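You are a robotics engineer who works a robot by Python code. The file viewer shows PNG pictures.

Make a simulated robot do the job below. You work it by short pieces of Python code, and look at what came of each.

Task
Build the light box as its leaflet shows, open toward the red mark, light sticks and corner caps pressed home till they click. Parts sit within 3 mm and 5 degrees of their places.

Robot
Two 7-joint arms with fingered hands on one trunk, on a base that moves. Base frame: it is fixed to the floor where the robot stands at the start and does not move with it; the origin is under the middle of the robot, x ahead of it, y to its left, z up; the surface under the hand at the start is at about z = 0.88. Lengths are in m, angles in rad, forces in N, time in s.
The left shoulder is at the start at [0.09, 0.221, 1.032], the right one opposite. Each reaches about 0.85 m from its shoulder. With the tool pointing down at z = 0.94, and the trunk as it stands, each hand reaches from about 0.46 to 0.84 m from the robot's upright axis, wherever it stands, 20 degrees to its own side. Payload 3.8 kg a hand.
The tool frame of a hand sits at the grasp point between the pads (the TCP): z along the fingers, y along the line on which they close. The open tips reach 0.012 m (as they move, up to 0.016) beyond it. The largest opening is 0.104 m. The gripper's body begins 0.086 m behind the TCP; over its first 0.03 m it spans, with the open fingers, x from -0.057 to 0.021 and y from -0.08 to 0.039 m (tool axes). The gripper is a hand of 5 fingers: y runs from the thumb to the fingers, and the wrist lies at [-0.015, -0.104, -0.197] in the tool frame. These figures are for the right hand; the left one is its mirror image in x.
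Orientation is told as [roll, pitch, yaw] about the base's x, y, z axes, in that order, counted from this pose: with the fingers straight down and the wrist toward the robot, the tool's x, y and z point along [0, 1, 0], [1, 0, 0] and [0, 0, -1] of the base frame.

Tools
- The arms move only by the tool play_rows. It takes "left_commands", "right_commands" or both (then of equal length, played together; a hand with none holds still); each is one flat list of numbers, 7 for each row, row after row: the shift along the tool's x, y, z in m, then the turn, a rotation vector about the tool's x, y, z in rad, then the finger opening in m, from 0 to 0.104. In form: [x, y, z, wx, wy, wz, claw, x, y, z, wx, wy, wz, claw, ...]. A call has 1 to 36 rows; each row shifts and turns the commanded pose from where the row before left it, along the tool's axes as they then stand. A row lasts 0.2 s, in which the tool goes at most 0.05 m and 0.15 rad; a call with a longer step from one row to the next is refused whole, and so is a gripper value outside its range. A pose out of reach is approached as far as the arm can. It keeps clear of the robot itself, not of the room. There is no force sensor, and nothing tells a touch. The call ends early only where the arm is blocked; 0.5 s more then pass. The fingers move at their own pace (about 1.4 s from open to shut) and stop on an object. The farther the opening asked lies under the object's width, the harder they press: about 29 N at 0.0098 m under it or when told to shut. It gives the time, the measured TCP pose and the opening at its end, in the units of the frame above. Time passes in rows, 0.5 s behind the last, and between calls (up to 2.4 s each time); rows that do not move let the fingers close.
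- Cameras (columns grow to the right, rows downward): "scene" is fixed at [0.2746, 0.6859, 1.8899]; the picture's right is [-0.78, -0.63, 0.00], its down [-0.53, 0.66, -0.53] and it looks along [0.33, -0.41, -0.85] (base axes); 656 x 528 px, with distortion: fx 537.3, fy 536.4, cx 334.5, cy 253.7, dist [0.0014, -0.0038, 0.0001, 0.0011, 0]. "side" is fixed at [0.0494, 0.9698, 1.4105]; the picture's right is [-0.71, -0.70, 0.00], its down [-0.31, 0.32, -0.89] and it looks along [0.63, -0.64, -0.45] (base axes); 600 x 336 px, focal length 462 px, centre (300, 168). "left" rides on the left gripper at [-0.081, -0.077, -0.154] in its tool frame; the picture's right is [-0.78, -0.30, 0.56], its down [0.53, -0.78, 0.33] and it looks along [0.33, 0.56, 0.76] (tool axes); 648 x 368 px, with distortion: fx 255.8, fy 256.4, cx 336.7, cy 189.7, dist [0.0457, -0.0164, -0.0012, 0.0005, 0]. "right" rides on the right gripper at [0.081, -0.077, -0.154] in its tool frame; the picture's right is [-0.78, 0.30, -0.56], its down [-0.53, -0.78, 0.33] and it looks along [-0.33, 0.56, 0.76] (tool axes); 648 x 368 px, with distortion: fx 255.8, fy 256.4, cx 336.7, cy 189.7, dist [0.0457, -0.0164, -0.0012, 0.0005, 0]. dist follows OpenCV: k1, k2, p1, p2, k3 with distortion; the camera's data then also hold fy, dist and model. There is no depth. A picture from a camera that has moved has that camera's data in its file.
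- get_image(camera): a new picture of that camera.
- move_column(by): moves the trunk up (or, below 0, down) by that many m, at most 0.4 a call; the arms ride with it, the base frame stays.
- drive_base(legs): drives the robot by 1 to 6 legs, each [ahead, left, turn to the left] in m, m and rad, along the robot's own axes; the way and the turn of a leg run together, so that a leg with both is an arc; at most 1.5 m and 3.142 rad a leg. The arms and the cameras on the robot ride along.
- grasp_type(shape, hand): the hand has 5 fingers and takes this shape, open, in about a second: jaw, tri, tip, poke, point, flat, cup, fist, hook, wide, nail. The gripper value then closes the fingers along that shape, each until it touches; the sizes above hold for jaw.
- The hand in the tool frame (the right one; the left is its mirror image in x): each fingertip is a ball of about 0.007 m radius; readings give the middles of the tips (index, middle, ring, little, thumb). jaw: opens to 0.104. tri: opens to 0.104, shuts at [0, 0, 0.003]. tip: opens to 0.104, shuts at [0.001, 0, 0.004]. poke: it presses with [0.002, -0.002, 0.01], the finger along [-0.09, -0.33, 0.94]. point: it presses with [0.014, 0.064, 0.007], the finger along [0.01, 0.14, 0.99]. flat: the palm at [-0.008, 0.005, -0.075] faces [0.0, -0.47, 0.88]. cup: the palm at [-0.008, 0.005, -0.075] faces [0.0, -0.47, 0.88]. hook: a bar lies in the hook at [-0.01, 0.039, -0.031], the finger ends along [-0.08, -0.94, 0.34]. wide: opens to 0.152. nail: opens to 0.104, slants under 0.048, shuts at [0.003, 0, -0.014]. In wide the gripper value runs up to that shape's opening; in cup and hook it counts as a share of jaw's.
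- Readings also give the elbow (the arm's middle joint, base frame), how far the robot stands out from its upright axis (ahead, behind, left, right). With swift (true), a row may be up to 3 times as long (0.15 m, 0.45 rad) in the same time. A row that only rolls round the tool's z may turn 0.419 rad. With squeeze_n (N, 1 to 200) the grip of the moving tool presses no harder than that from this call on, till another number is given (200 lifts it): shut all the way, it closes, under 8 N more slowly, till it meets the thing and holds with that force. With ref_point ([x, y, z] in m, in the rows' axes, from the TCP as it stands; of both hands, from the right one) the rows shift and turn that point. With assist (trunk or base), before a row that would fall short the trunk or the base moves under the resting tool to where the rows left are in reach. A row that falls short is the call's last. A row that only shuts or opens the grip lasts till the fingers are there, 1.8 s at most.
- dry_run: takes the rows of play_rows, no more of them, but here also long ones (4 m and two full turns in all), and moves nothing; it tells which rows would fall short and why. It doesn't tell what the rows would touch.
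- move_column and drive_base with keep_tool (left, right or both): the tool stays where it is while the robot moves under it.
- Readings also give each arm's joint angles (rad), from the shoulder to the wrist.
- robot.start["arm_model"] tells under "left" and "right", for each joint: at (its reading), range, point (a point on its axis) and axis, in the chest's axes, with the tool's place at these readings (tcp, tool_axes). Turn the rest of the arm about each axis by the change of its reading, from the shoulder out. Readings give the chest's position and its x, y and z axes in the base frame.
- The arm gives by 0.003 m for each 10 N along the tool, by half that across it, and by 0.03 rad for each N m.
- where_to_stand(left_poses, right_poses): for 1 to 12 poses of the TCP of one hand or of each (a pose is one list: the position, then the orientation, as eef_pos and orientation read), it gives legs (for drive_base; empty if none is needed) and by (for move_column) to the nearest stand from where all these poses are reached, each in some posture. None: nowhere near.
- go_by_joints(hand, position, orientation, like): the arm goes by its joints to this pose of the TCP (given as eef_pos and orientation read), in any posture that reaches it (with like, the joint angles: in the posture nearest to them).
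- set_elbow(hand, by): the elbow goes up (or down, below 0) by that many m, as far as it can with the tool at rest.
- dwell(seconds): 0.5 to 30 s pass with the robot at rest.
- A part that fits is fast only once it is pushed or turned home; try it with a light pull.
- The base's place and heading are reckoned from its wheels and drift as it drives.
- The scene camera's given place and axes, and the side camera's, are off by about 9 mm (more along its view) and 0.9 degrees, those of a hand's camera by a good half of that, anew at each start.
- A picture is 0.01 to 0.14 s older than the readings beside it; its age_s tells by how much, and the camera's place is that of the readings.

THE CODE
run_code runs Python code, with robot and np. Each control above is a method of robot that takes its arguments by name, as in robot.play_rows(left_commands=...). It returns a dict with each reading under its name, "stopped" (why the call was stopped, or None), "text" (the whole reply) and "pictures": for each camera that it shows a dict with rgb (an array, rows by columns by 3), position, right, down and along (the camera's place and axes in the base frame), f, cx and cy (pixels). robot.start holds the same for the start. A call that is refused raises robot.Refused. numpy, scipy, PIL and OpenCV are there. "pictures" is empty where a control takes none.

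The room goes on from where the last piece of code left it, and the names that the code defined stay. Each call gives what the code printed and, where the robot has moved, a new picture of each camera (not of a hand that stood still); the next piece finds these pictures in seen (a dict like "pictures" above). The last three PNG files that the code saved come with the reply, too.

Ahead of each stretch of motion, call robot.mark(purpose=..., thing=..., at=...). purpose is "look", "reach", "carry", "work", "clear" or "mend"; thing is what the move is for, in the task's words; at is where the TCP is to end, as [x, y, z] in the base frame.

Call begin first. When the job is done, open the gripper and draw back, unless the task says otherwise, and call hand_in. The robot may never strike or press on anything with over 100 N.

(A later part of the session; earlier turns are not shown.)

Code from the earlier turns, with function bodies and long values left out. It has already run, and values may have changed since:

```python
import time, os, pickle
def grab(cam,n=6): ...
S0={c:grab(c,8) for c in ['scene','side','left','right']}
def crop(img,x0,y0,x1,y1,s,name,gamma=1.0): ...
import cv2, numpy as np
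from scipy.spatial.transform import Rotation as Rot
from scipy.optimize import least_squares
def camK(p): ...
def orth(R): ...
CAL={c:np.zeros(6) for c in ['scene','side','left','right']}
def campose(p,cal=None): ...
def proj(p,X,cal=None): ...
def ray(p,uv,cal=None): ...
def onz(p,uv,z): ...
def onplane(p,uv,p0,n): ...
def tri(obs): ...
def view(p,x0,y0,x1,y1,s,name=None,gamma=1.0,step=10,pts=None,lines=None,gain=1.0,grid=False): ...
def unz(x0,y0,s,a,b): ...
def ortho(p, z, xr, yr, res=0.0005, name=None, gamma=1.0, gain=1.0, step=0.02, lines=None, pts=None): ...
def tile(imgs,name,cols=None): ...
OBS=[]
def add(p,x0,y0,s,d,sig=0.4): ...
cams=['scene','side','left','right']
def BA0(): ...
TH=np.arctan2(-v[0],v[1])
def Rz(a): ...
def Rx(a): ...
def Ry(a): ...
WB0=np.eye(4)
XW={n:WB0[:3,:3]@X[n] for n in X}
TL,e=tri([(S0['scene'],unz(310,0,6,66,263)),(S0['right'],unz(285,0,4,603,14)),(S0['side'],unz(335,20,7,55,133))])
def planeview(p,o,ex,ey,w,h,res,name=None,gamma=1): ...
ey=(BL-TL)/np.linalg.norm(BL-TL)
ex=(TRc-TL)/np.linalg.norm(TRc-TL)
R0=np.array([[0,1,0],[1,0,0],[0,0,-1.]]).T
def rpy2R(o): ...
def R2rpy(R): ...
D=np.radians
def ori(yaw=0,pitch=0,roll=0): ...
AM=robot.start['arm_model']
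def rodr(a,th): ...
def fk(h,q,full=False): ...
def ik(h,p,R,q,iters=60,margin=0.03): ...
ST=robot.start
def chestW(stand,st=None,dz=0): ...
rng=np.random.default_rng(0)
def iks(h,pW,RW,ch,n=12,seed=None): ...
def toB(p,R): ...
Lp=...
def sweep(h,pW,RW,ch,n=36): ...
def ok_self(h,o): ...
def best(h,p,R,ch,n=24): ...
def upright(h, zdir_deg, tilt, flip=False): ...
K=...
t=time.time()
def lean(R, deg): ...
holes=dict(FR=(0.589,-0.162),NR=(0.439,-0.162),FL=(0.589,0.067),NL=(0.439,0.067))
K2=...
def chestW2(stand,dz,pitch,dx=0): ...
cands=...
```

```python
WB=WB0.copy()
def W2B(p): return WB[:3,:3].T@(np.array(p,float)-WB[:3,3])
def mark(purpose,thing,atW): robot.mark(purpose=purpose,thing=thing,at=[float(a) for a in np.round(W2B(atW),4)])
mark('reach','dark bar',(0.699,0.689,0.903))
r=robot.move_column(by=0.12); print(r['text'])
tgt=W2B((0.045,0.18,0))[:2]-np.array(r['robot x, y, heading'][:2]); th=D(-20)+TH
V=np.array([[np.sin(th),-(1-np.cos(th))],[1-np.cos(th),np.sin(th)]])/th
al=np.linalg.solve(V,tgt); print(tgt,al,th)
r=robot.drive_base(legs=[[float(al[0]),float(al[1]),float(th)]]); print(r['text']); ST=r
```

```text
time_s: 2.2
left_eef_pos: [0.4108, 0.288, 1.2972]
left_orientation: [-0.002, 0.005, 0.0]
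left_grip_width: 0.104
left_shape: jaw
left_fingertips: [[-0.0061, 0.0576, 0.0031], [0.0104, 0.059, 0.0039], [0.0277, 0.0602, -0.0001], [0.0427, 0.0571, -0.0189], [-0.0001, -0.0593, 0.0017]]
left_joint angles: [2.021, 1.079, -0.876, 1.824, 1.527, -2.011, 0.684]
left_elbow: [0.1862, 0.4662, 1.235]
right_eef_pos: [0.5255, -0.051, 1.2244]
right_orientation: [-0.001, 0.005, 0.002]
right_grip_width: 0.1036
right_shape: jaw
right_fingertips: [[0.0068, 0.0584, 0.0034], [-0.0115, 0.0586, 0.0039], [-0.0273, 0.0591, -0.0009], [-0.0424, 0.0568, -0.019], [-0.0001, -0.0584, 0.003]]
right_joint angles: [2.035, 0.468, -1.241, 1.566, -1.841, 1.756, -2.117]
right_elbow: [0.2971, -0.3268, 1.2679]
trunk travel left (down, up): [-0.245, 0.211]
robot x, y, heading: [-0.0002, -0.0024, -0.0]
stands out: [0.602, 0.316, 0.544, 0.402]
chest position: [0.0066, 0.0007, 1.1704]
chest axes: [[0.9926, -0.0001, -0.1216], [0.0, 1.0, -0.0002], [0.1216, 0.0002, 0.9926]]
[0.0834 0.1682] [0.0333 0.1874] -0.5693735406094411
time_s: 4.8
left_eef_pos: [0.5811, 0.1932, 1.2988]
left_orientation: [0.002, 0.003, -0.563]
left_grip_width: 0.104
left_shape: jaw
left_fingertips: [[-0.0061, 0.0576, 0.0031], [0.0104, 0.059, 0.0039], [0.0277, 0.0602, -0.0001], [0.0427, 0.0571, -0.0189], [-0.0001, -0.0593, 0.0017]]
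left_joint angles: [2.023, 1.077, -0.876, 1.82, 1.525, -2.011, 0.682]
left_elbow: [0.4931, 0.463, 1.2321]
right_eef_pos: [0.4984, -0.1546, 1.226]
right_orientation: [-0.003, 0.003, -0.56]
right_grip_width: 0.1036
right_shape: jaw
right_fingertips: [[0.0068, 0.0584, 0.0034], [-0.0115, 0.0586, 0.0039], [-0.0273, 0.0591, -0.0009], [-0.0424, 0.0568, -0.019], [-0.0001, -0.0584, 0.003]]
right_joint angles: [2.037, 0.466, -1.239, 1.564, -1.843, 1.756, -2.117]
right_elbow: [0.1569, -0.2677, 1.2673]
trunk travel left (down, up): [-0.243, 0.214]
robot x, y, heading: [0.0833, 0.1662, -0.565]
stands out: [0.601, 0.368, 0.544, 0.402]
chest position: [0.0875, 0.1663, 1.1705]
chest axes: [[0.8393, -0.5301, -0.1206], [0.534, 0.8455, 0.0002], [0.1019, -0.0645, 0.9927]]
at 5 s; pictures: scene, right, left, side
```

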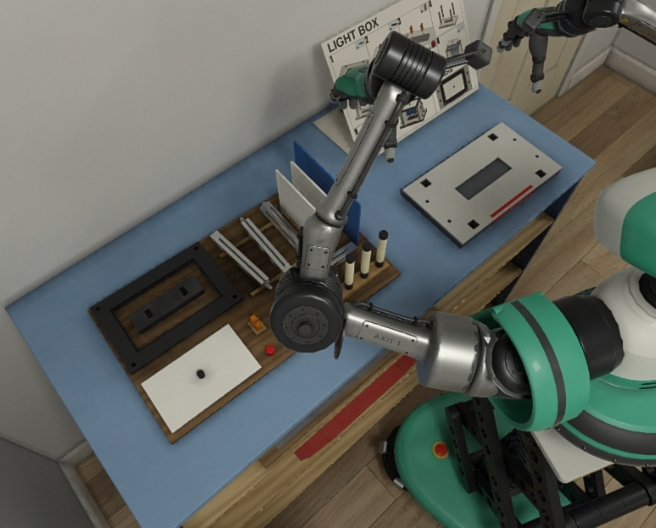

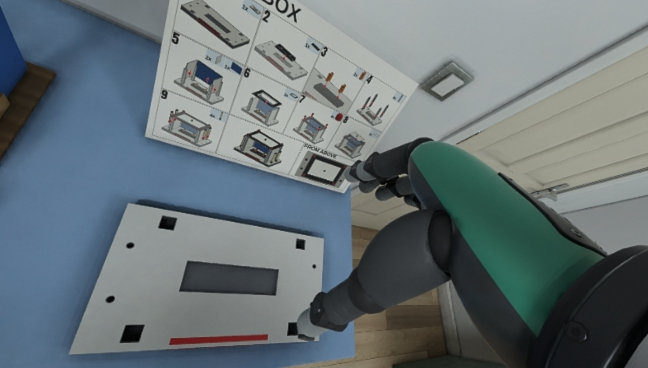

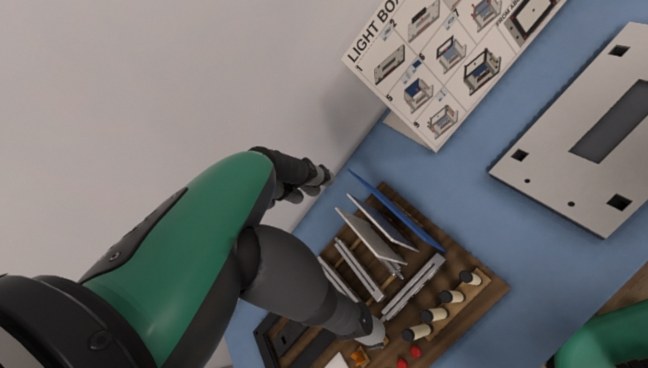

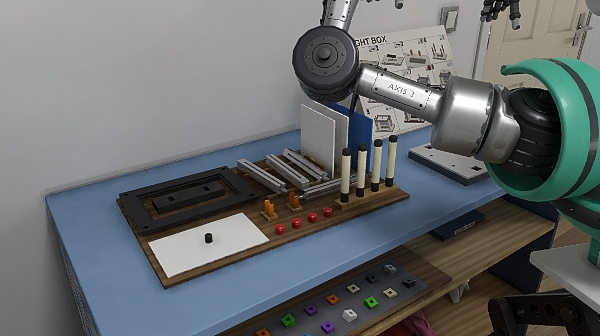

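```python
PICS=[]
def snap(cam,n=4):
    p=grab(cam,n); p['fix']=WB0 if cam in('scene','side') else WB; p['st']=ST; p['stand']=STAND; p['id']=len(PICS); PICS.append(p); return p
STAND=1
for c in S0: S0[c]['stand']=0
S1={c:snap(c,6) for c in ['scene','left','right','side']}
planeview(S1['right'],TL+0.03*ey,ex,ey,0.42,0.28,0.00031,'a.png',0.9)
def chest(st=None):
    st=st or ST
    return WB[:3,:3]@np.array(st['chest position'])+WB[:3,3],WB[:3,:3]@orth(np.array(st['chest axes']).T)
K2['p2']=[('left',(0.73,0.455,0.905),lean(ori(-90),10))]
K2['p2b']=[('left',(0.725,0.455,0.905),lean(ori(-90),0))]
K2['FR f0b']=[('left',(0.589,-0.162,1.03),upright('left',0,5,True))]
for k,opts in K2.items():
    h,p,R=opts[0]; b=best(h,p,R,chest()); print(k,'-' if b is None else (round(b[2],2),np.round(b[0],1),np.round(b[1],2)))
```

```text
barpick (np.float64(1.04), array([-0. ,  1.3,  0.3,  1.2,  1.4, -1. , -0.1]), array([0.27, 0.64, 1.1 ]))
barplace (np.float64(0.5), array([ 1.8,  0.1, -1.8,  1.6, -2.1,  1.5, -1.3]), array([0.44, 0.29, 1.19]))
holdpick90 (np.float64(0.75), array([ 0.7,  1.8, -0.9,  1.6, -0.7,  1.2,  1.5]), array([0.25, 0.65, 1.22]))
holdpl90 (np.float64(0.71), array([ 1.7,  0.3, -1.6,  1.4,  1.7, -0.9, -0.2]), array([0.45, 0.34, 1.16]))
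p1 (np.float64(0.56), array([ 1.4,  1.3, -1.4,  1. , -0.9,  1.4,  1.5]), array([0.34, 0.6 , 1.14]))
p3 (np.float64(0.62), array([ 1.4,  1.2, -1.7,  1. , -0.1,  1.4,  1.2]), array([0.36, 0.59, 1.13]))
wpick (np.float64(0.58), array([ 1.8,  1.2, -1.6,  1.2, -1. ,  1.4,  2. ]), array([0.38, 0.57, 1.19]))
wL (np.float64(0.74), array([ 2.2,  0.7, -1.5,  1.6,  2.1, -1.3, -0.3]), array([0.42, 0.46, 1.27]))
wR (np.float64(0.23), array([ 2.1, -0.2, -1.6,  0.6, -0.9,  1.3,  2.7]), array([0.37, 0.21, 1.29]))
blue (np.float64(0.44), array([ 2.3,  0. , -1.8,  1. , -1.6,  1.6, -1.8]), array([0.39, 0.27, 1.32]))
blue2 (np.float64(0.52), array([ 2.1,  0.1, -1.8,  1.3, -1.8,  1.4, -1.6]), array([0.42, 0.29, 1.26]))
frpick (np.float64(0.77), array([-0.4,  1. ,  0.9,  1.5,  1.1, -1.2, -0.1]), array([0.2 , 0.64, 1.04]))
frpl (np.float64(0.43), array([ 2.3,  0.1, -1.8,  1.7, -1.6,  1.6, -1.3]), array([0.39, 0.29, 1.32]))
cappick (np.float64(0.27), array([2.3, 0. , 2.2, 2.2, 1.7, 1.3, 0.5]), array([0.4 , 0.32, 1.33]))
capFR (np.float64(0.3), array([ 1.9, -0.1, -1.6,  0.7,  1.7, -1.1,  0.2]), array([0.4 , 0.23, 1.24]))
capNR (np.float64(0.43), array([ 1.9,  0. , -1.5,  1.4, -1.8,  1.2, -2.4]), array([0.42, 0.26, 1.24]))
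capNL (np.float64(0.34), array([ 1.4,  0.6, -0.9,  2.2, -1.9,  1.6, -2.5]), array([0.44, 0.44, 1.11]))
p2 -
p4 (np.float64(0.38), array([ 0. ,  0.3,  0.8,  2.1,  0.8, -1.6,  0.1]), array([0.19, 0.47, 0.89]))
dif (np.float64(0.68), array([2.1, 0.5, 1.9, 1.7, 1.9, 1.2, 1.1]), array([0.43, 0.44, 1.26]))
difpl (np.float64(0.49), array([ 2.3,  0.1, -1.9,  1.5, -1.6,  1.4, -1.5]), array([0.39, 0.29, 1.33]))
dif90 (np.float64(0.6), array([ 1.3,  2. , -1.6,  1.3, -0.6,  1. ,  1.7]), array([0.18, 0.67, 1.2 ]))
difpl90 (np.float64(0.78), array([ 2.1,  0.4, -1.7,  1.7, -1.7,  1.1, -2.2]), array([0.43, 0.36, 1.28]))
FR n0 -
FR f0 (np.float64(0.47), array([ 1.6,  0.1, -1.6,  1.5,  0.2, -1.1,  0.1]), array([0.43, 0.27, 1.13]))
FR n-90 (np.float64(0.69), array([ 1.2,  0.3, -1.2,  1.5,  0.3, -0.8,  2.2]), array([0.42, 0.34, 1.04]))
FR f-90 -
NR n0 -
NR f0 (np.float64(0.33), array([ 1.4, -0.1, -1.5,  1.7,  0. , -1.5,  0.1]), array([0.41, 0.24, 1.09]))
NR n-90 (np.float64(0.58), array([ 1. ,  0.2, -1.2,  1.9,  0. , -1.2,  2.3]), array([0.4 , 0.33, 1.  ]))
NR f-90 (np.float64(0.69), array([ 1.5,  0.3, -1.5,  1.3, -0.5,  0.9,  0.4]), array([0.45, 0.33, 1.13]))
FL n0 (np.float64(0.21), array([ 2.2, -0.2, -2.3,  1.5, -1.7,  1.8,  0.6]), array([0.38, 0.22, 1.29]))
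FL f0 (np.float64(0.28), array([ 0.4,  0.2, -0.4,  2.2,  0. , -1.1, -1.1]), array([0.27, 0.38, 0.9 ]))
FL n-90 (np.float64(0.39), array([ 0.3,  0. , -0. ,  2.1,  0.5, -1.2,  0.9]), array([0.24, 0.35, 0.89]))
FL f-90 (np.float64(0.58), array([ 1.7,  0.7, -1.7,  1.2, -0.2,  1.4,  0.1]), array([0.44, 0.46, 1.15]))
NL n0 (np.float64(0.02), array([ 2.4, -0.4, -2.2,  1.8, -1.3,  1.8,  1. ]), array([0.31, 0.18, 1.33]))
NL f0 -
NL n-90 -
NL f-90 (np.float64(0.6), array([ 0.8,  0.8, -0.6,  1.9, -0.9,  1.3,  0.7]), array([0.37, 0.51, 1.01]))
p2b (np.float64(0.55), array([ 1.7,  0.9, -1.8,  0.6, -0.7,  1.5,  1.4]), array([0.42, 0.52, 1.15]))
FR f0b (np.float64(0.46), array([ 1.5,  0.1, -1.6,  1.5, -0.2, -1.1,  0.1]), array([0.42, 0.27, 1.1 ]))
at 5 s; pictures: a.png
```

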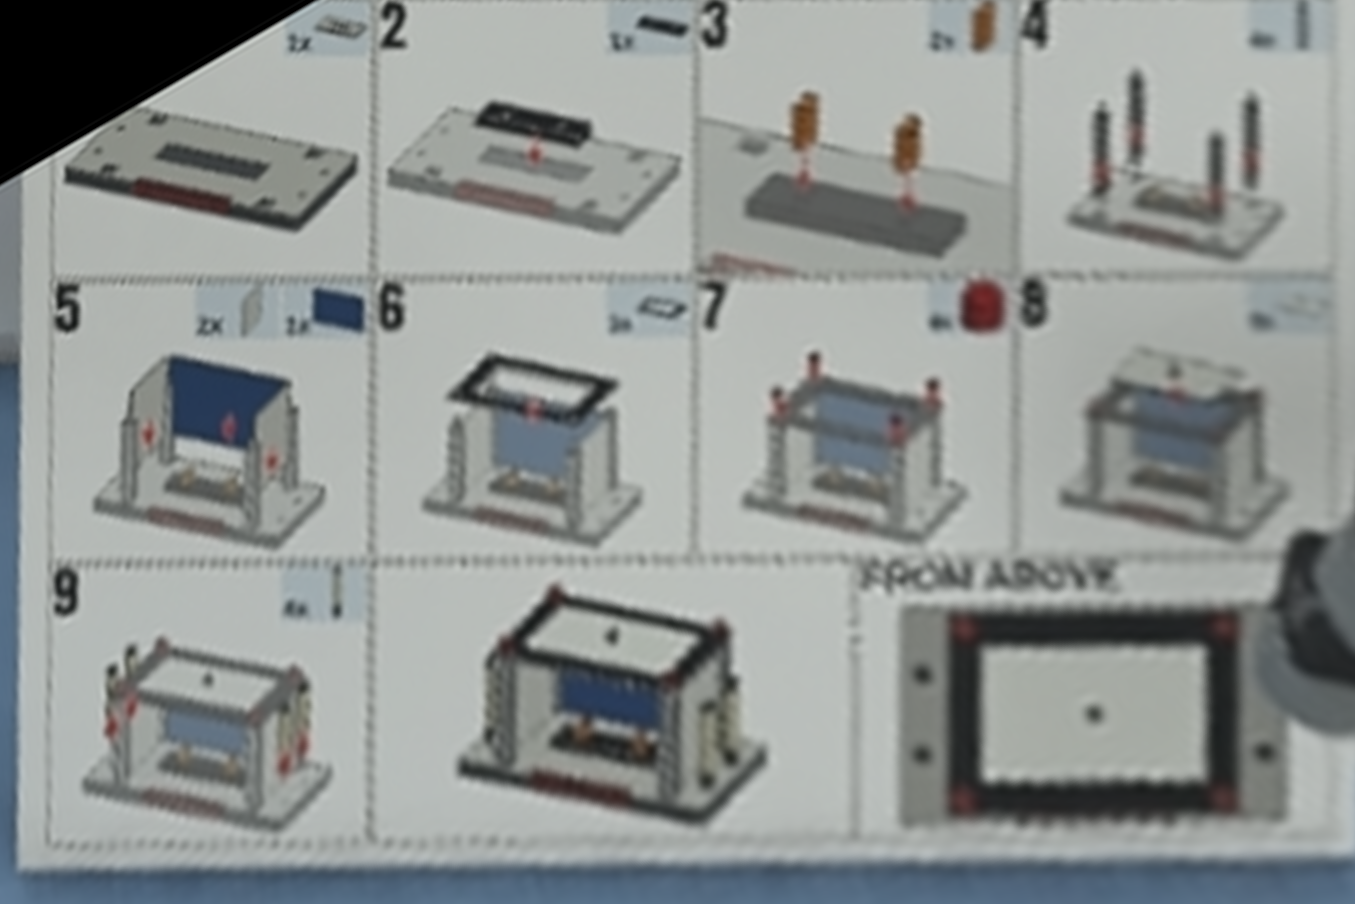

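```python
lib2=r'''
from scipy.ndimage import map_coordinates, gaussian_filter1d
def seg(a,b,n,trim=0.1):
    a=np.array(a,float);b=np.array(b,float); t=np.linspace(trim,1-trim,n)[:,None]
    return a+(b-a)*t, np.repeat([(b-a)/np.linalg.norm(b-a)],n,0)
def rect(cx,cy,z,wx,wy,n,trim=0.12,sides=(0,1,2,3)):
    c=[(cx-wx/2,cy-wy/2,z),(cx+wx/2,cy-wy/2,z),(cx+wx/2,cy+wy/2,z),(cx-wx/2,cy+wy/2,z)]
    return [seg(c[i],c[(i+1)%4],n,trim) for i in sides]   # 0 right(-y),1 far(+x),2 left(+y),3 near(-x)
def circ(cx,cy,z,r,n,a0=0,a1=2*np.pi):
    a=np.linspace(a0,a1,n,endpoint=False)
    return [(np.stack([cx+r*np.cos(a),cy+r*np.sin(a),np.full(n,z)],1),np.stack([-np.sin(a),np.cos(a),0*a],1))]
def cat(E,R=np.eye(3),t=np.zeros(3)):
    return np.concatenate([e[0] for e in E])@R.T+t, np.concatenate([e[1] for e in E])@R.T
def extract(p,X,T,search=2.5,thr=6,mask=None,near=0.0,gam=1.0):
    img=(p['rgbf'] if 'rgbf' in p else p['rgb']).astype(np.float32)
    if gam!=1: img=255*(img/255)**gam
    H,W=img.shape[:2]
    uv=proj(p,X); d=proj(p,X+T*1e-4)-uv; d/=np.linalg.norm(d,axis=1)[:,None]+1e-12; n=np.stack([-d[:,1],d[:,0]],1)
    R,t=campose(p); Xc=(X-t)@R
    ok=(uv[:,0]>3)&(uv[:,0]<W-4)&(uv[:,1]>3)&(uv[:,1]<H-4)&(Xc[:,2]>0.02)&(np.hypot(Xc[:,0],Xc[:,1])<1.6*Xc[:,2])
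    mk=p.get('mask') if mask is None else mask
    if mk is not None:
        ii=np.clip(np.round(uv).astype(int),0,[W-1,H-1]); ok&=~mk[ii[:,1],ii[:,0]]
    idx=np.where(ok)[0]; s=np.arange(-search-1.5,search+1.51,0.25); out=[]
    if len(idx)==0: return np.zeros(0,int),np.zeros((0,2)),np.zeros((0,2)),np.zeros(0)
    prof=0
    for k in(-0.7,0,0.7):
        q=uv[idx,None,:]+s[None,:,None]*n[idx,None,:]+k*d[idx,None,:]
        prof=prof+cv2.remap(img,q[...,0].astype(np.float32),q[...,1].astype(np.float32),cv2.INTER_CUBIC)/3
    g=np.linalg.norm(gaussian_filter1d(prof,1.6,axis=1,order=1),axis=2)*4/np.sqrt(3)
    I=[];U=[];G=[]
    for j,i in enumerate(idx):
        gj=g[j]; pk=np.where((gj[1:-1]>=gj[:-2])&(gj[1:-1]>gj[2:])&(np.abs(s[1:-1])<=search)&(gj[1:-1]>thr))[0]+1
        if len(pk)==0: continue
        k=pk[np.argmax(gj[pk]*np.exp(-near*s[pk]**2))]
        o=0.5*(gj[k-1]-gj[k+1])/(gj[k-1]-2*gj[k]+gj[k+1]-1e-9)
        I.append(i);U.append(uv[i]+(s[k]+0.25*o)*n[i]);G.append(gj[k])
    I=np.array(I,int)
    return I,np.array(U).reshape(-1,2),n[I],np.array(G)
def plate_edges(a):
    x,y,yaw,z,L,Wd,hx,hy,s,rx,ry,rr,kx,ky=a
    E=rect(0,0,0,Wd,L,14,0.05)
    for i in(-1,1):
        for j in(-1,1):
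            E+=rect(i*hx,j*hy,0,s,s,3,0.25); E+=circ(i*rx,j*ry,0,rr,8)
    E+=rect(0,0,0,kx,ky,5)
    return cat(E,Rz(yaw),np.array([x,y,z]))
def handmask(h):
    m=np.zeros((368,648),np.uint8)
    if h=='right': poly=[(343,165),(375,148),(420,133),(470,148),(560,210),(605,250),(647,240),(647,367),(505,367),(455,292),(420,305),(365,325),(320,345),(292,338),(292,310),(350,272),(375,230),(400,208),(355,200)]
    else: poly=[(337,170),(300,153),(255,142),(215,160),(120,235),(70,275),(0,270),(0,367),(185,367),(240,305),(290,325),(345,345),(385,353),(390,320),(330,280),(300,240),(275,220),(275,205),(320,200)]
    cv2.fillPoly(m,[np.array(poly,np.int32)],1); return cv2.dilate(m,np.ones((5,5),np.uint8))>0
'''
open('lib2.py','w').write(lib2); exec(lib2)
HM={h:handmask(h) for h in('left','right')}
PL=np.array([0.514,-0.0476,0,0.9074,0.339,0.19,0.075,0.1147,0.0225,0.035,0.1496,0.0045,0.044,0.150])
Xp,Tp=plate_edges(PL)
a=view(S1['right'],60,190,340,368,3,pts=Xp,step=20); b=view(S1['left'],480,10,648,250,3,pts=Xp,step=20); c=view(S1['scene'],395,115,570,255,4,pts=Xp,step=20)
tile([a,b],'a.png')
view(S1['right'],90,205,300,355,6,'b.png',step=20)
```

```text
at 5 s; pictures: a.png, b.png
```

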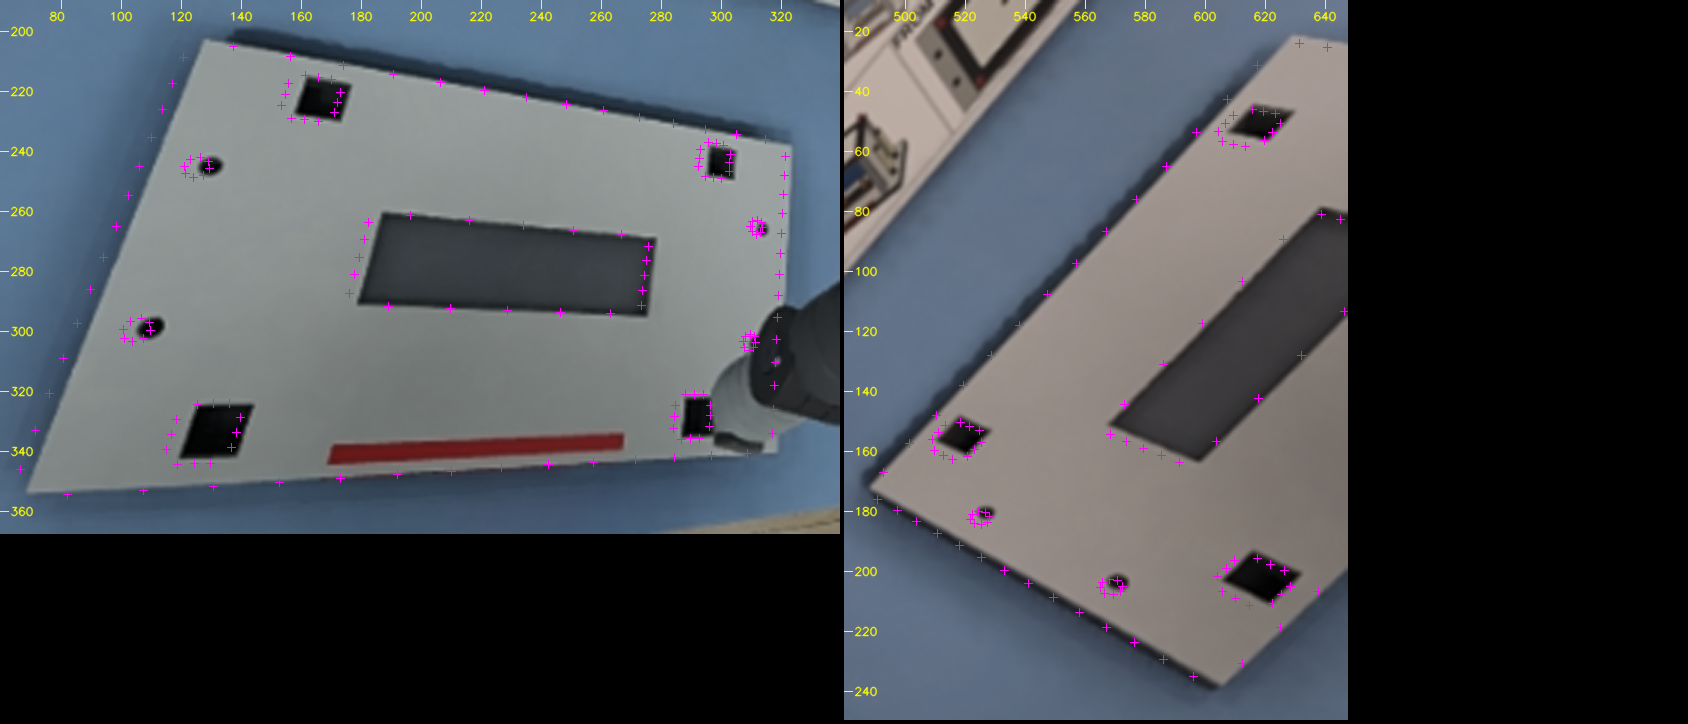

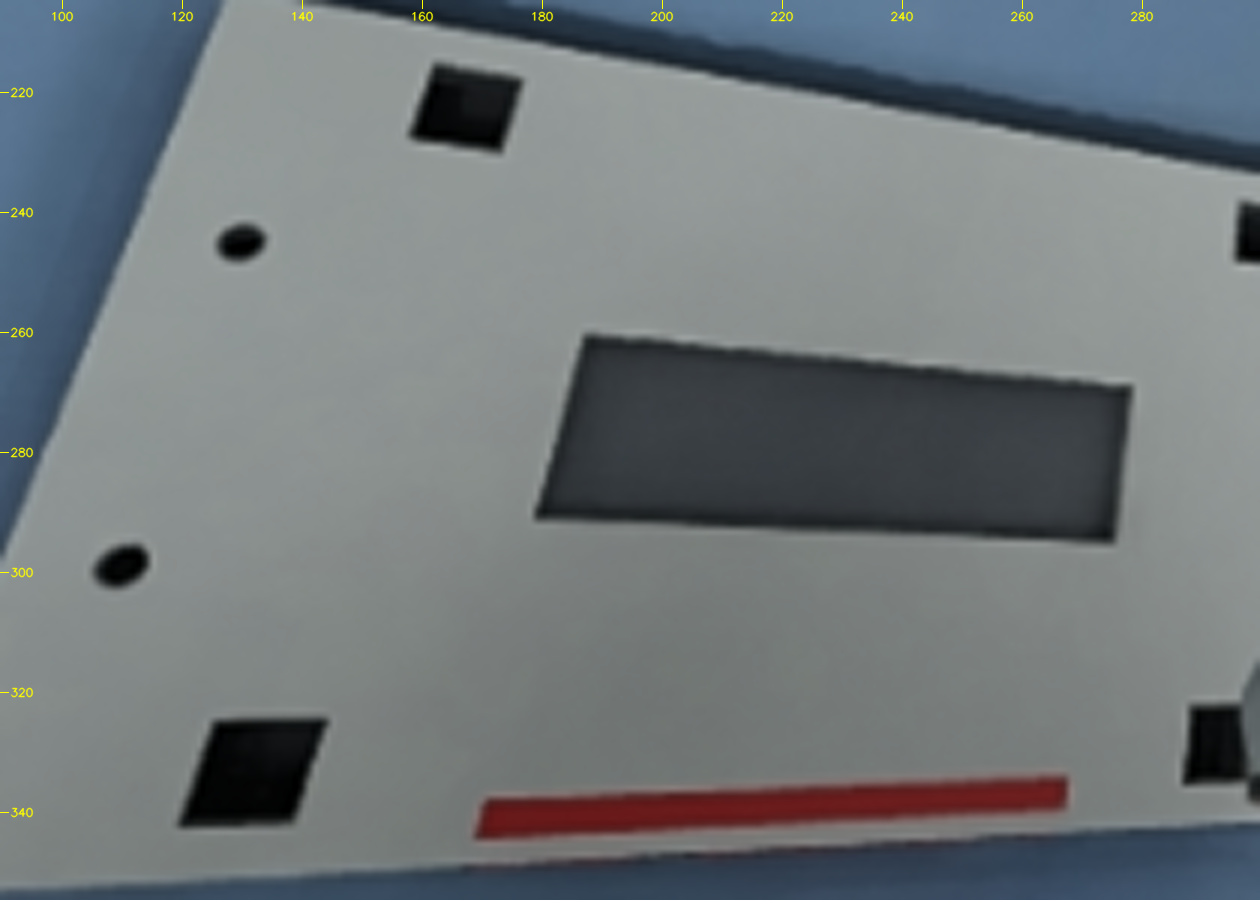

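```python
lib3=r'''
def T4(R,t):
    M=np.eye(4); M[:3,:3]=R; M[:3,3]=t; return M
def fixof(sp): return T4(Rz(sp[2]),[sp[0],sp[1],0])
def setfix(p,SPs,nz=None):
    F=fixof(SPs[0 if p['cam'] in('scene','side') else p['stand']])
    if nz is not None:
        c=np.array(p['position']); Rn=Rot.from_rotvec(nz[3:]).as_matrix()
        F=F@T4(Rn,c-Rn@c+nz[:3])
    p['fix']=F
def lock(p,names,searches=(7,4,2),thr=6,free=True,verbose=True):
    # match model edges in a picture; the camera may float while matching
    Xs=[MOD[n][0](MOD[n][1]) for n in names]
    X=np.concatenate([a[0] for a in Xs]); T=np.concatenate([a[1] for a in Xs])
    own=np.concatenate([np.full(len(a[0]),k) for k,a in enumerate(Xs)]); loc=np.concatenate([np.arange(len(a[0])) for a in Xs])
    F0=p['fix'].copy(); c=campose(p)[1]; d=np.zeros(6)
    def app(d):
        Rn=Rot.from_rotvec(d[3:]).as_matrix(); p['fix']=T4(Rn,c-Rn@c+d[:3])@F0
    for s in searches:
        app(d); I,U,N,G=extract(p,X,T,s,thr)
        def f(d):
            app(d); return np.concatenate([np.sum((proj(p,X[I])-U)*N,1),d/np.array([.004]*3+[.012]*3)*0.3])
        if free: d=least_squares(f,d,loss='cauchy',f_scale=max(0.3,s/5),x_scale=0.01).x
    e=f(d)[:len(I)]; good=np.abs(e)<(0.9 if free else 9); p['fix']=F0
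    p.setdefault('eo',{})
    for k,n in enumerate(names):
        m=good&(own[I]==k)
        if m.sum(): p['eo'][n]=(loc[I][m],U[m],N[m])
    if verbose: print(p['cam'],'n',good.sum(),'/',len(I),'rms %.2f'%np.sqrt(np.mean(e[good]**2)),'d',np.round(d*1000,1))
    return d
def BA(pics,free_models=None,verbose=True,sp=0.00035,sr=0.002):
    global WB
    fm=[n for n in MOD if (free_models is None or n in free_models) and any(n in p.get('eo',{}) for p in pics)]
    pn=sorted({k for p in pics for k in p.get('po',{})})
    hp=[p for p in pics if p['cam'] in('left','right')]
    sl={};x0=[];sc=[]
    def put(k,v,s):
        sl[k]=slice(len(x0),len(x0)+len(v)); x0.extend(v); sc.extend(s)
    for c in cams: put(c,CAL[c],[1e-3]*6)
    for s in SP: put(('s',s),SP[s],[1e-3]*3)
    for n in fm: put(('m',n),MOD[n][1],[1e-3]*len(MOD[n][1]))
    for n in pn: put(('p',n),PT[n],[1e-3]*3)
    for p in hp: put(('n',id(p)),p.get('nz',np.zeros(6)),[1e-3]*6)
    x=np.array(x0,float)
    def rp(p,x,cache):
        cal={p['cam']:x[sl[p['cam']]]}; SPs={s:x[sl[('s',s)]] for s in SP}
        setfix(p,SPs,x[sl[('n',id(p))]] if ('n',id(p)) in sl else None); r=[]
        for n,(I,U,N) in p.get('eo',{}).items():
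            a=x[sl[('m',n)]] if n in fm else MOD[n][1]; key=(n,a.tobytes())
            if key not in cache: cache[key]=MOD[n][0](a)[0]
            r.append(np.sum((proj(p,cache[key][I],cal)-U)*N,1)/(0.35*max(1,np.sqrt(len(I)/30))))
        po=p.get('po',{})
        if po:
            r.append(((proj(p,np.array([x[sl[('p',k)]] for k in po]),cal)-np.array([v[0] for v in po.values()]))/np.array([v[1] for v in po.values()])[:,None]).ravel())
        return np.concatenate(r)
    pm=np.zeros(len(x)); ps=np.full(len(x),1e3)
    for c in cams: ps[sl[c]]=(1 if c in('scene','side') else 0.55)*np.array([.005,.005,.008,.009,.009,.009])
    for s in SP: pm[sl[('s',s)]]=SP[s]; ps[sl[('s',s)]]=0.05
    for n in fm: pm[sl[('m',n)]]=MOD[n][2]; ps[sl[('m',n)]]=MOD[n][3]
    for n in pn: pm[sl[('p',n)]]=PT[n]; ps[sl[('p',n)]]=0.1
    for p in hp: ps[sl[('n',id(p))]]=[sp]*3+[sr]*3
    for it in range(5):
        Hs=np.diag(1/ps**2); g=(x-pm)/ps**2; cache={}; stats=[]
        for p in pics:
            if not p.get('eo') and not p.get('po'): continue
            r=rp(p,x,cache); keys=[p['cam'],('s',0 if p['cam'] in('scene','side') else p['stand']),('n',id(p))]+[('m',n) for n in p.get('eo',{})]+[('p',k) for k in p.get('po',{})]
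            cols=np.concatenate([np.arange(len(x))[sl[k]] for k in keys if k in sl]); J=np.zeros((len(r),len(cols)))
            for j,c in enumerate(cols):
                xx=x.copy(); xx[c]+=1e-6; J[:,j]=(rp(p,xx,cache)-r)/1e-6
            w=1/np.sqrt(1+(r/1.5)**2); Hs[np.ix_(cols,cols)]+=J.T@(J*w[:,None]); g[cols]+=J.T@(w*r); stats.append(np.sqrt(np.mean(r**2)))
        dx=-np.linalg.solve(Hs,g); x+=dx
        if np.abs(dx).max()<2e-5: break
    sd=np.sqrt(np.diag(np.linalg.inv(Hs)))
    for c in cams: CAL[c]=x[sl[c]].copy()
    for s in SP: SP[s]=x[sl[('s',s)]].copy()
    for n in fm: MOD[n][1]=x[sl[('m',n)]].copy()
    for n in pn: PT[n]=x[sl[('p',n)]].copy()
    for p in hp: p['nz']=x[sl[('n',id(p))]].copy()
    for p in PICS+list(S0.values()): setfix(p,SP,p.get('nz'))
    WB=fixof(SP[STAND])
    if verbose:
        print('rms',np.round(stats,2))
        for c in ('left','right'): print(c,np.round(CAL[c]*1000,1),'+-',np.round(sd[sl[c]]*1000,1))
        print('stand',np.round(SP[STAND]*1000,1),np.round(sd[sl[('s',STAND)]]*1000,1))
        if verbose>1:
            for n in fm: print(n,np.round(MOD[n][1]*1000,1))
            print('nz',[np.round(np.array([np.linalg.norm(p['nz'][:3]),np.linalg.norm(p['nz'][3:])])*1000,1).tolist() for p in hp])
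'''
open('lib3.py','w').write(lib3); exec(lib3)
SP={0:np.array([0,0,-TH]),1:np.array([0,0,-TH])}
MOD={}
def addmod(n,fn,a,sig): MOD[n]=[fn,np.array(a,float),np.array(a,float),np.array(sig,float)]
addmod('plate',plate_edges,[0.514,-0.048,0,0.9074,0.339,0.19,0.075,0.1147,0.0225,0.035,0.1496,0.0045,0.044,0.150],[1e-5,1e-5,1e-5,.01]+[.003]*10)
def dif_edges(a): return cat(rect(0,0,0,a[4],a[5],10,0.08),Rz(a[2]),np.array([a[0],a[1],a[3]]))
addmod('dif',dif_edges,[0.5304,0.715,0,0.8936,0.117,0.196],[.01,.01,.03,.01,.005,.005])
for p in list(S0.values())+list(S1.values()):
    if p['cam'] in HM: p['mask']=HM[p['cam']]
PT={}
skip=lambda n: n[0]=='d' or n in('cFL','cFR','cNL','cNR','rFL','rFR','rNL','rNR','sFL','sFR','sNL','sNR','kFL','kFR','kNL','kNR')
for p,n,uv,sg in OBS:
    if not skip(n): p.setdefault('po',{})[n]=(uv,sg); PT[n]=XW[n].copy()
lock(S1['scene'],['plate','dif'],(3,2,1.5))
lock(S0['right'],['plate'],(3,2,1.5)); lock(S0['left'],['plate'],(3,2,1.5))
lock(S1['right'],['plate']); lock(S1['left'],['plate'])
m=np.zeros((336,600),bool); m[:,474:517]=1; m[165:,455:]=1; S0['side']['mask']=m
lock(S0['side'],['plate','dif'],(2,1.5))
BAP=list(S0.values())+[S1['scene'],S1['left'],S1['right']]
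t=time.time(); BA(BAP,verbose=2); print(time.time()-t)
```

```text
scene n 193 / 196 rms 0.37 d [ 2.2 -2.   3.1  1.3  3.2  0.8]
right n 85 / 98 rms 0.38 d [-1.4 -0.5 -0.3  0.2 -4.1 -1.9]
left n 41 / 45 rms 0.43 d [-2.6  2.  -1.2 -4.6 -5.3 -3.8]
right n 118 / 131 rms 0.39 d [-1.9  2.8 -0.   2.3 -2.3  6.2]
left n 77 / 98 rms 0.41 d [-1.2  3.5 -3.6 -3.7 -1.5  7.8]
side n 115 / 130 rms 0.19 d [ 2.2  0.3  2.5 -0.9  4.8 -0.1]
rms [0.33 0.33 0.54 0.27 0.23 0.26 0.22]
left [ -1.9  -6.2  -0.9 -10.5  -0.7   7.5] +- [2.  1.9 2.4 2.7 2.8 2.7]
right [-2.2  2.3 -3.3  2.9  4.8 -2.8] +- [2.  2.  2.5 3.1 2.7 2.8]
stand [  1.9  -1.5 228.2] [2.6 3.  3.3]
plate [514.  -48.    0.  908.6 339.9 190.1  75.  114.7  20.   35.  149.7   4.   44.2 150.2]
dif [530.7 713.6  -5.8 893.7 117.1 196.1]
nz [[0.2, 1.5], [0.1, 1.5], [0.1, 1.2], [0.1, 0.7]]
0.899055004119873
at 5 s; pictures: none, as the robot has not moved
```

```python
def fitobj(fn,a0,pics,sig,searches=(4,2.5,1.5),thr=5,near=0.05,verbose=True,sel=None,gam=1.0):
    a0=np.array(a0,float); a=a0.copy(); sig=np.array(sig,float)
    for s in searches:
        ob=[]
        for k,p in enumerate(pics):
            X,T=fn(a,p) if sel else fn(a)
            ob.append(extract(p,X,T,s,thr,near=near,gam=gam))
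        def f(a):
            r=[np.sum((proj(p,(fn(a,p) if sel else fn(a))[0][o[0]])-o[1])*o[2],1) for p,o in zip(pics,ob) if len(o[0])]
            return np.concatenate(r+[0.4*(a-a0)/sig])
        res=least_squares(f,a,loss='cauchy',f_scale=max(0.35,s/5),x_scale=np.minimum(sig,0.01)); a=res.x
    if verbose:
        e=res.fun[:-len(a)]; sd=np.sqrt(np.diag(np.linalg.inv(res.jac.T@res.jac)))*0.6
        print('fit',np.round(a*1000,1),'sd',np.round(sd*1000,1),'n',[len(o[0]) for o in ob],'med %.2f'%np.median(np.abs(e)))
    return a
def bar_edges(a):
    x,y,yaw,z,wx,wy,sx,sy,sp=a
    E=rect(0,0,0,wx,wy,10,0.08)+rect(0,sp,0,sx,sy,3,0.25)+rect(0,-sp,0,sx,sy,3,0.25)
    return cat(E,Rz(yaw),np.array([x,y,z]))
for p in (S0['scene'],S0['side']): print(onz(p,unz(80,225,5,343,442) if p['cam']=='scene' else unz(110,85,4,243,453),0.91))
print(PT['slL'],PT['slR'],PT['fFL'],PT['fNR'],PT['tNR'])
c=(PT['slL']+PT['slR'])/2
BAR=fitobj(bar_edges,[c[0],c[1],0,c[2],0.043,0.149,0.02,0.01,0.04],[S0['scene'],S0['side']],[.002,.002,.03,.002,.002,.002,.002,.002,.001],searches=(1.5,1.2),thr=2.5)
a=view(S0['side'],145,175,235,220,8,gamma=0.5,pts=bar_edges(BAR)[0]); b=view(S1['side'],405,135,495,185,8,gamma=0.8)
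c=view(S0['right'],250,270,340,330,8,gain=2.0); d=view(S1['left'],560,110,648,170,8,gain=2.0)
tile([a,b,c,d],'a.png',2)
```

```text
[0.6997 0.7279 0.91  ]
[0.6984 0.728  0.91  ]
[0.7003 0.7278 0.909 ] [0.6994 0.6477 0.9087] [0.7779 0.8021 0.9035] [0.625  0.5733 0.9053] [0.4564 0.267  0.8895]
fit [700.4 687.7  -5.2 908.   43.9 149.2  20.3  10.7  40. ] sd [0.4 0.2 5.8 0.4 0.7 0.5 0.7 0.5 0.3] n [64, 64] med 0.07
at 5 s; pictures: a.png
```

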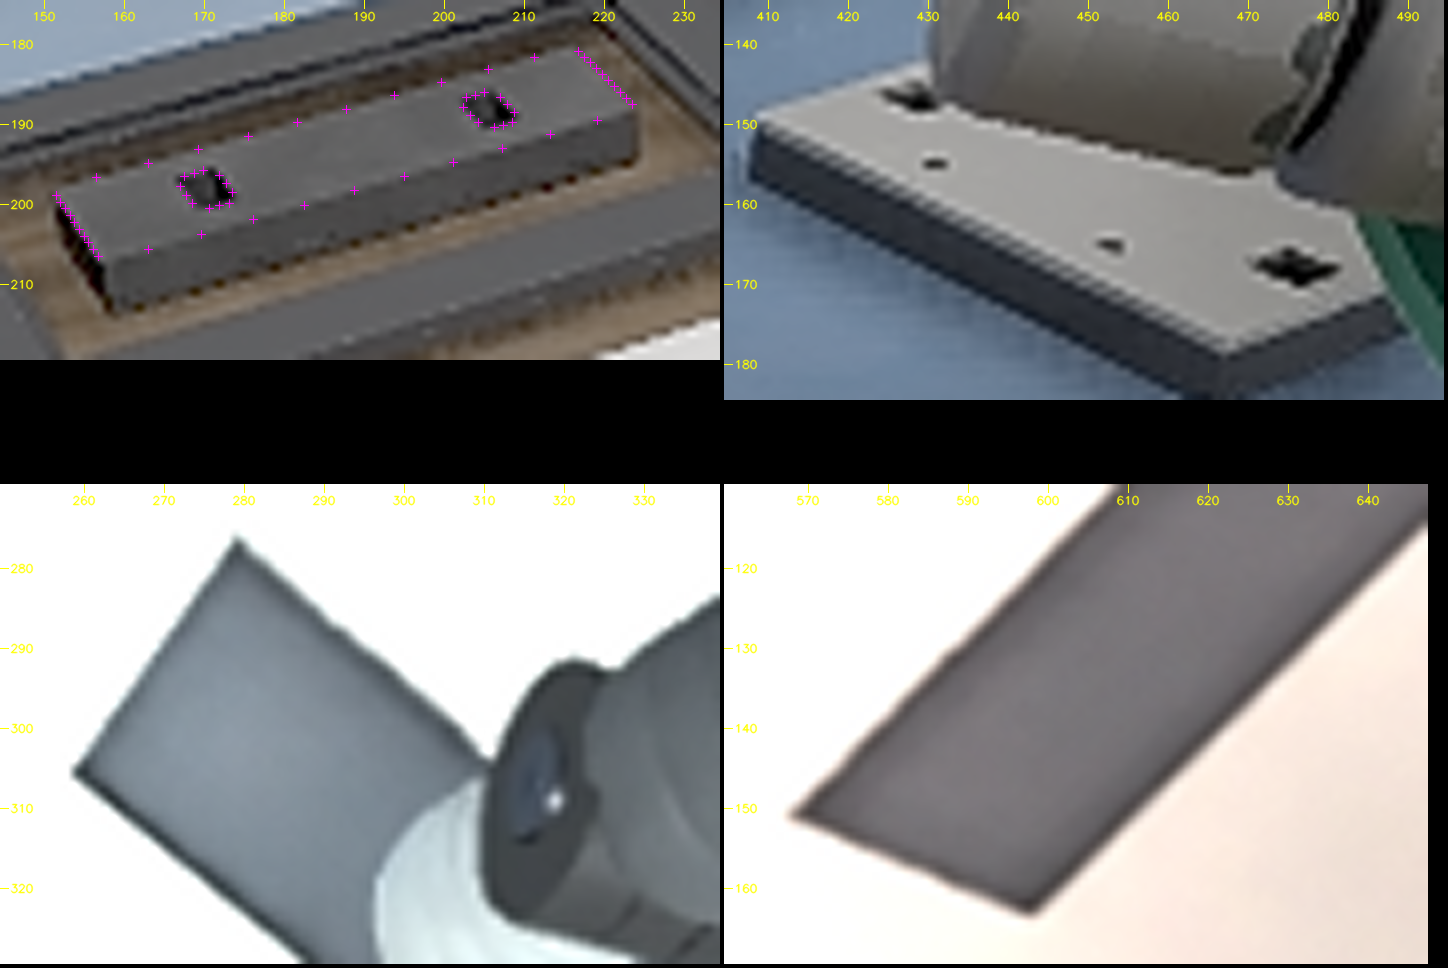

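```python
lib4=r'''
from scipy.spatial.transform import Slerp
def pose(h,st=None):
    st=st or ST
    return WB[:3,:3]@np.array(st[h+'_eef_pos'])+WB[:3,3], WB[:3,:3]@rpy2R(st[h+'_orientation'])
def rv(R): return Rot.from_matrix(R).as_rotvec()
def path(p0,R0_,g0,wps,v=0.042,w=0.125,blend=0.03,ease=True):
    # wps: (p,R,grip); returns poses, one for each row
    Ps=[np.array(p0,float)];Rs=[R0_];Gs=[g0]
    for a in wps:
        Ps.append(Ps[-1] if a[0] is None else np.array(a[0],float)); Rs.append(Rs[-1] if a[1] is None else a[1]); Gs.append(Gs[-1] if len(a)<3 or a[2] is None else a[2])
    c=[0]
    for i in range(1,len(Ps)):
        vv=wps[i-1][3] if len(wps[i-1])>3 else v
        c.append(c[-1]+max(np.linalg.norm(Ps[i]-Ps[i-1])/vv,np.linalg.norm(rv(Rs[i-1].T@Rs[i]))/(w*min(1,vv/v+0.2)),1e-3))
    c=np.array(c); sl=Slerp(c,Rot.from_matrix(np.array(Rs))); Ps=np.array(Ps); Tt=c[-1]
    n=int(np.ceil(Tt+(1.0 if ease and Tt>2 else 0)))
    wts=np.ones(n)
    if ease and Tt>2: wts[0]=wts[-1]=0.5
    ts=np.clip(np.cumsum(wts)/wts.sum()*Tt,0,Tt); out=[]
    for t in ts:
        hw=min(blend/v,t,Tt-t); tt=np.linspace(t-hw,t+hw,7) if hw>1e-6 else np.array([t]); tt=np.clip(tt,0,Tt)
        p=np.array([np.interp(tt,c,Ps[:,k]).mean() for k in range(3)]); R=sl(tt).mean().as_matrix()
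        out.append((p,R,float(np.interp(t,c,Gs))))
    return out
def rows_of(p,R,poses):
    o=[]
    for q,S,g in poses:
        o+=list(R.T@(q-p))+list(rv(R.T@S))+[min(0.104,max(0,g))]; p,R=q,S
    return [float(a) for a in o]
GR={'left':0.104,'right':0.104}
def show(r=None):
    r=r or ST
    s='t %.1f stopped %s'%(r['time_s'],r['stopped'])
    for h in('left','right'):
        p,R=pose(h,r); s+='\n %s p %s rpy %s w %.1f q %s'%(h,np.round(p*1000,1),np.round(np.degrees(R2rpy(R)),1),r[h+'_grip_width']*1000,np.round(r[h+'_joint angles'],2))
    print(s,'\n chest',r['chest position'],'base',r['robot x, y, heading'])
def plan(L=None,R=None,**k):
    o={}
    for h,w in(('left',L),('right',R)):
        if w is not None: o[h]=path(*pose(h),GR[h],w,**k)
    n=max(len(a) for a in o.values())
    for h in o: o[h]=o[h]+[o[h][-1]]*(n-len(o[h]))
    return o
def dry(o):
    n=len(next(iter(o.values()))); st=int(np.ceil(n/36))
    kw={h+'_commands':rows_of(*pose(h),o[h][::-1][::st][::-1]) for h in o}
    r=robot.dry_run(**kw); print('dry',n,'rows:',r['text'][:700]); return r
def play(o,quiet=False,**k):
    global ST
    n=len(next(iter(o.values()))); rows={h:rows_of(*pose(h),o[h]) for h in o}
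    m=int(np.ceil(n/np.ceil(n/36)))
    for i in range(0,n,m):
        r=robot.play_rows(**{h+'_commands':rows[h][7*i:7*(i+m)] for h in o},**k); ST=r
        if r['stopped']: break
    for h in o:
        GR[h]=o[h][-1][2]; p,R=pose(h)
        if not quiet: print(h,'miss mm',np.round((p-o[h][-1][0])*1000,1),'deg',np.round(np.degrees(rv(R@o[h][-1][1].T)),2))
    if r['stopped']: print('STOPPED',r['stopped'],r['text'][:400])
    if not quiet: show()
    return r
def go(L=None,R=None,v=0.042,w=0.125,blend=0.03,quiet=False,**k): return play(plan(L,R,v=v,w=w,blend=blend),quiet,**k)
def grip(h,g,rows=1,**k):
    global ST
    ST=robot.play_rows(**{h+'_commands':[0,0,0,0,0,0,g]*rows},**k); GR[h]=g
    print('grip',ST[h+'_grip_width'],ST[h+'_fingertips'],ST['stopped']); return ST
def spheres(h,p,R,w=0.104,elbow=None):
    S=[(-0.018,0,-0.10,0.04),(-0.015,-0.04,-0.12,0.042),(-0.015,-0.075,-0.16,0.045),(-0.015,-0.104,-0.197,0.056),(0.081,-0.077,-0.154,0.028),(0.04,-0.09,-0.18,0.025)]
    for x in(0.010,-0.009,-0.028,-0.045):
        k=np.array([x,0.024,-0.085]); t=np.array([x*0.85,w/2+0.007,0.003 if x>-0.04 else -0.015]); m=(k+t)/2+[0,0.016,0]
        for a,r in((k,0.013),((k+m)/2,0.012),(m,0.011),((m+t)/2,0.009),(t,0.0075)): S.append((*a,r))
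    k=np.array([0,-0.045,-0.10]); t=np.array([0,-w/2-0.007,0.003]); m=(k+t)/2+[0,-0.004,0]
    for a,r in((k,0.022),((k+m)/2,0.018),(m,0.013),((m+t)/2,0.011),(t,0.0075)): S.append((*a,r))
    S=np.array(S)
    if h=='left': S[:,0]*=-1
    S[:,:3]=S[:,:3]@R.T+p
    if elbow is not None:
        wv=S[3,:3]; S=np.vstack([S]+[[*(wv+(elbow-wv)*t),0.038] for t in np.linspace(0.15,0.85,6)]+[[*elbow,0.065]])
    return S
def boxd(S,b):
    lo=np.array(b[0::2]);hi=np.array(b[1::2]); d=np.maximum(lo-S[:,:3],S[:,:3]-hi)
    return np.linalg.norm(np.maximum(d,0),axis=1)+np.minimum(d.max(1),0)-S[:,3]
def clear(S,skip=(),top=3):
    o=[]
    for n,b in OB.items():
        if n in skip: continue
        d=boxd(S,b); o.append((round(float(d.min())*1000),n,int(d.argmin())))
    return sorted(o)[:top]
def fakecam(h,p,R):
    q=dict(S0[h]); p0,R0_=np.array(robot.start[h+'_eef_pos']),rpy2R(robot.start[h+'_orientation'])
    q['fix']=T4(R,p)@np.linalg.inv(T4(R0_,p0)); return q
def visible(h,p,R,X):
    q=fakecam(h,p,R); uv=proj(q,np.atleast_2d(X)); Rc,t=campose(q); Xc=(np.atleast_2d(X)-t)@Rc
    ok=(uv[:,0]>10)&(uv[:,0]<638)&(uv[:,1]>10)&(uv[:,1]<358)&(Xc[:,2]>0.03)&(np.hypot(Xc[:,0],Xc[:,1])<1.6*Xc[:,2])
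    ii=np.clip(np.round(uv).astype(int),0,[647,367]); return ok&~HM[h][ii[:,1],ii[:,0]],uv
def track(h,poses,q=None,skip=(),held=None,verbose=True):
    # follow the poses with a least-change IK, and report joint margin and clearance
    pc,Rc=chest(); q=np.array(ST[h+'_joint angles']) if q is None else q; worst=[];mg=[];bad=[]
    for i,(p,R,g) in enumerate(poses):
        q,e=ik(h,Rc.T@(p-pc),Rc.T@R,q,margin=0.0)
        if e>2e-3: bad.append(i)
        el=Rc@fk(h,q,True)[2][3]+pc; S=spheres(h,p,R,g,el)
        worst.append(clear(S,skip,1)[0]+(i,)); mg.append(np.min(np.minimum(q-AM[h]['lim'][:,0],AM[h]['lim'][:,1]-q)))
        if held is not None:
            Hs=np.array(held,float).copy(); Hs[:,:3]=Hs[:,:3]@R.T+p; worst.append(clear(Hs,skip,1)[0]+(i,'held'))
    if verbose: print(h,'n',len(poses),'bad',bad,'margin %.2f'%min(mg),'end q',np.round(q,2),'elbow',np.round(el,2),'clear',sorted(worst)[:4])
    return q
'''
open('lib4.py','w').write(lib4); exec(lib4)
OB=dict(table=(0.38,0.93,-0.32,0.95,0.80,0.883),tray=(0.456,0.795,0.267,0.82,0.88,0.8895),plate=(0.419,0.609,-0.218,0.122,0.88,0.9086),
 w1=(0.607,0.742,0.366,0.371,0.89,1.04),w2=(0.607,0.742,0.328,0.333,0.89,1.04),blue=(0.567,0.782,0.291,0.296,0.89,1.04),
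 st1=(0.487,0.506,0.41,0.43,0.89,1.024),st2=(0.487,0.506,0.368,0.388,0.89,1.024),st3=(0.487,0.506,0.327,0.347,0.89,1.024),st4=(0.487,0.506,0.286,0.306,0.89,1.024),
 leaf1=(0.73,0.9,-0.275,0.14,0.88,0.95),leaf2=(0.77,0.9,-0.275,0.14,0.95,1.02),leaf3=(0.81,0.9,-0.275,0.14,1.02,1.09),leaf4=(0.85,0.9,-0.275,0.14,1.09,1.15),wall=(0.94,1.2,-1,1.5,0,2))
def observer(targets,cpos,avoid,prefR=None,n=3000,spread=0.04,minc=0.03):
    ch=chest(); res=[]; p0,Rn=pose('right'); prefR=Rn if prefR is None else prefR; rg=np.random.default_rng(1)
    for k in range(n):
        R=ori(rg.uniform(-20,130),rg.uniform(-80,15),rg.uniform(-50,50)); c=np.array(cpos)+rg.uniform(-1,1,3)*spread
        p=c-R@np.array([0.081,-0.077,-0.154])
        if not visible('right',p,R,targets)[0].all(): continue
        S=spheres('right',p,R,GR['right']); cl=clear(S)[0][0]/1000
        if avoid is not None: cl=min(cl,(np.linalg.norm(S[:,None,:3]-avoid[None,:,:3],axis=2)-S[:,None,3]-avoid[None,:,3]).min())
        if cl<minc: continue
        res.append((np.linalg.norm(c-cpos)*10+0.3*np.linalg.norm(rv(prefR.T@R))-3*min(cl,0.06),p,R,cl,c))
    res.sort(key=lambda a:a[0]); out=[]
    for s,p,R,cl,c in res[:40]:
        b=best('right',p,R,ch)
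        if b is not None and b[2]>0.25:
            out.append((p,R)); print('p',np.round(p,3),'rpy',np.round(np.degrees(R2rpy(R))),'cam',np.round(c,3),'clear %.3f'%cl,'mg %.2f'%b[2],np.round(b[0],1))
            if len(out)>=3: break
    return out
tg=np.array([(0.514,0.03,0.91),(0.514,-0.125,0.91),(0.589,-0.163,0.91),(0.589,0.067,0.91),(0.439,-0.163,0.91),(0.439,0.067,0.91),(0.514,-0.048,0.99)])
av=np.vstack([spheres('left',np.array([0.514,-0.048,z]),ori(y),0.06) for z in(0.92,1.0) for y in (0,-90)])
ob=observer(tg,np.array([0.45,-0.32,1.06]),av)
```

```text
p [ 0.559 -0.252  0.938] rpy [ 30. -13.  29.] cam [ 0.462 -0.315  1.089] clear 0.031 mg 0.48 [ 1.6  0.6 -1.9  0.5 -0.2  1.3  2.1]
p [ 0.568 -0.214  1.007] rpy [ 16. -47.  51.] cam [ 0.431 -0.33   1.067] clear 0.051 mg 0.35 [ 1.6  0.5 -2.2  0.4  0.5  1.6  1.5]
p [ 0.564 -0.241  0.962] rpy [ 27. -22.  27.] cam [ 0.442 -0.302  1.095] clear 0.047 mg 0.81 [ 1.6  0.8 -1.7  0.8 -0.3  1.1  2.1]
at 5 s; pictures: none, as the robot has not moved
```

```python
pO,RO=np.array([0.55,-0.265,0.98]),ori(29,-24,25)
print(visible('right',pO,RO,tg))
o=plan(L=[((0.66,0.62,1.12),ori(-5),0.08),((0.7004,0.688,0.965),ori(0),0.066)],R=[((0.55,-0.25,1.08),ori(15,-15,15)),(pO,RO)])
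for h in o: track(h,o[h])
dry(o)
```

```text
(array([ True,  True,  True,  True,  True,  True,  True]), array([[132.6552, 140.3061],
       [195.1928, 212.0887],
       [278.3278, 209.831 ],
       [183.1083, 123.333 ],
       [112.8686, 276.5038],
       [ 35.1521, 132.5502],
       [154.1313, 103.1287]]))
left n 15 bad [] margin 0.02 end q [ 1.45  1.62 -1.36  1.2   1.65 -0.91 -0.1 ] elbow [0.27 0.65 1.17] clear [(65, 'tray', 10, 14), (83, 'tray', 10, 13), (118, 'tray', 10, 12), (153, 'tray', 10, 11)]
right n 15 bad [5, 6, 7, 8, 9, 10, 11, 12, 13, 14] margin 0.00 end q [ 0.28  0.73 -0.    1.4  -1.46  1.37 -3.  ] elbow [ 0.01 -0.25  0.95] clear [(63, 'table', 30, 10), (63, 'table', 30, 11), (63, 'table', 30, 12), (63, 'table', 30, 13)]
dry 15 rows: right hand would fall short: row 6, 7, 8, 9, 10, 11 (row 6: joint 7 at its end (1 is at the shoulder); short by 0.008 m and 0.017 rad; another posture of the arm reaches the last pose; with assist the robot looks for a place from which the rows are in reach)
left fingertips at the last pose, as now bent (base frame): [[0.891, 0.494, 0.96], [0.896, 0.51, 0.959], [0.901, 0.526, 0.963], [0.902, 0.542, 0.982], [0.779, 0.526, 0.961]]
right fingertips at the last pose, as now bent (base frame): [[0.524, -0.359, 1.004], [0.532, -0.372, 0.997], [0.538, -0.388, 0.994], [0.538, -0.411, 1.003], [0.423, -0.393, 0.955]]
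at 5 s; pictures: scene, side
```

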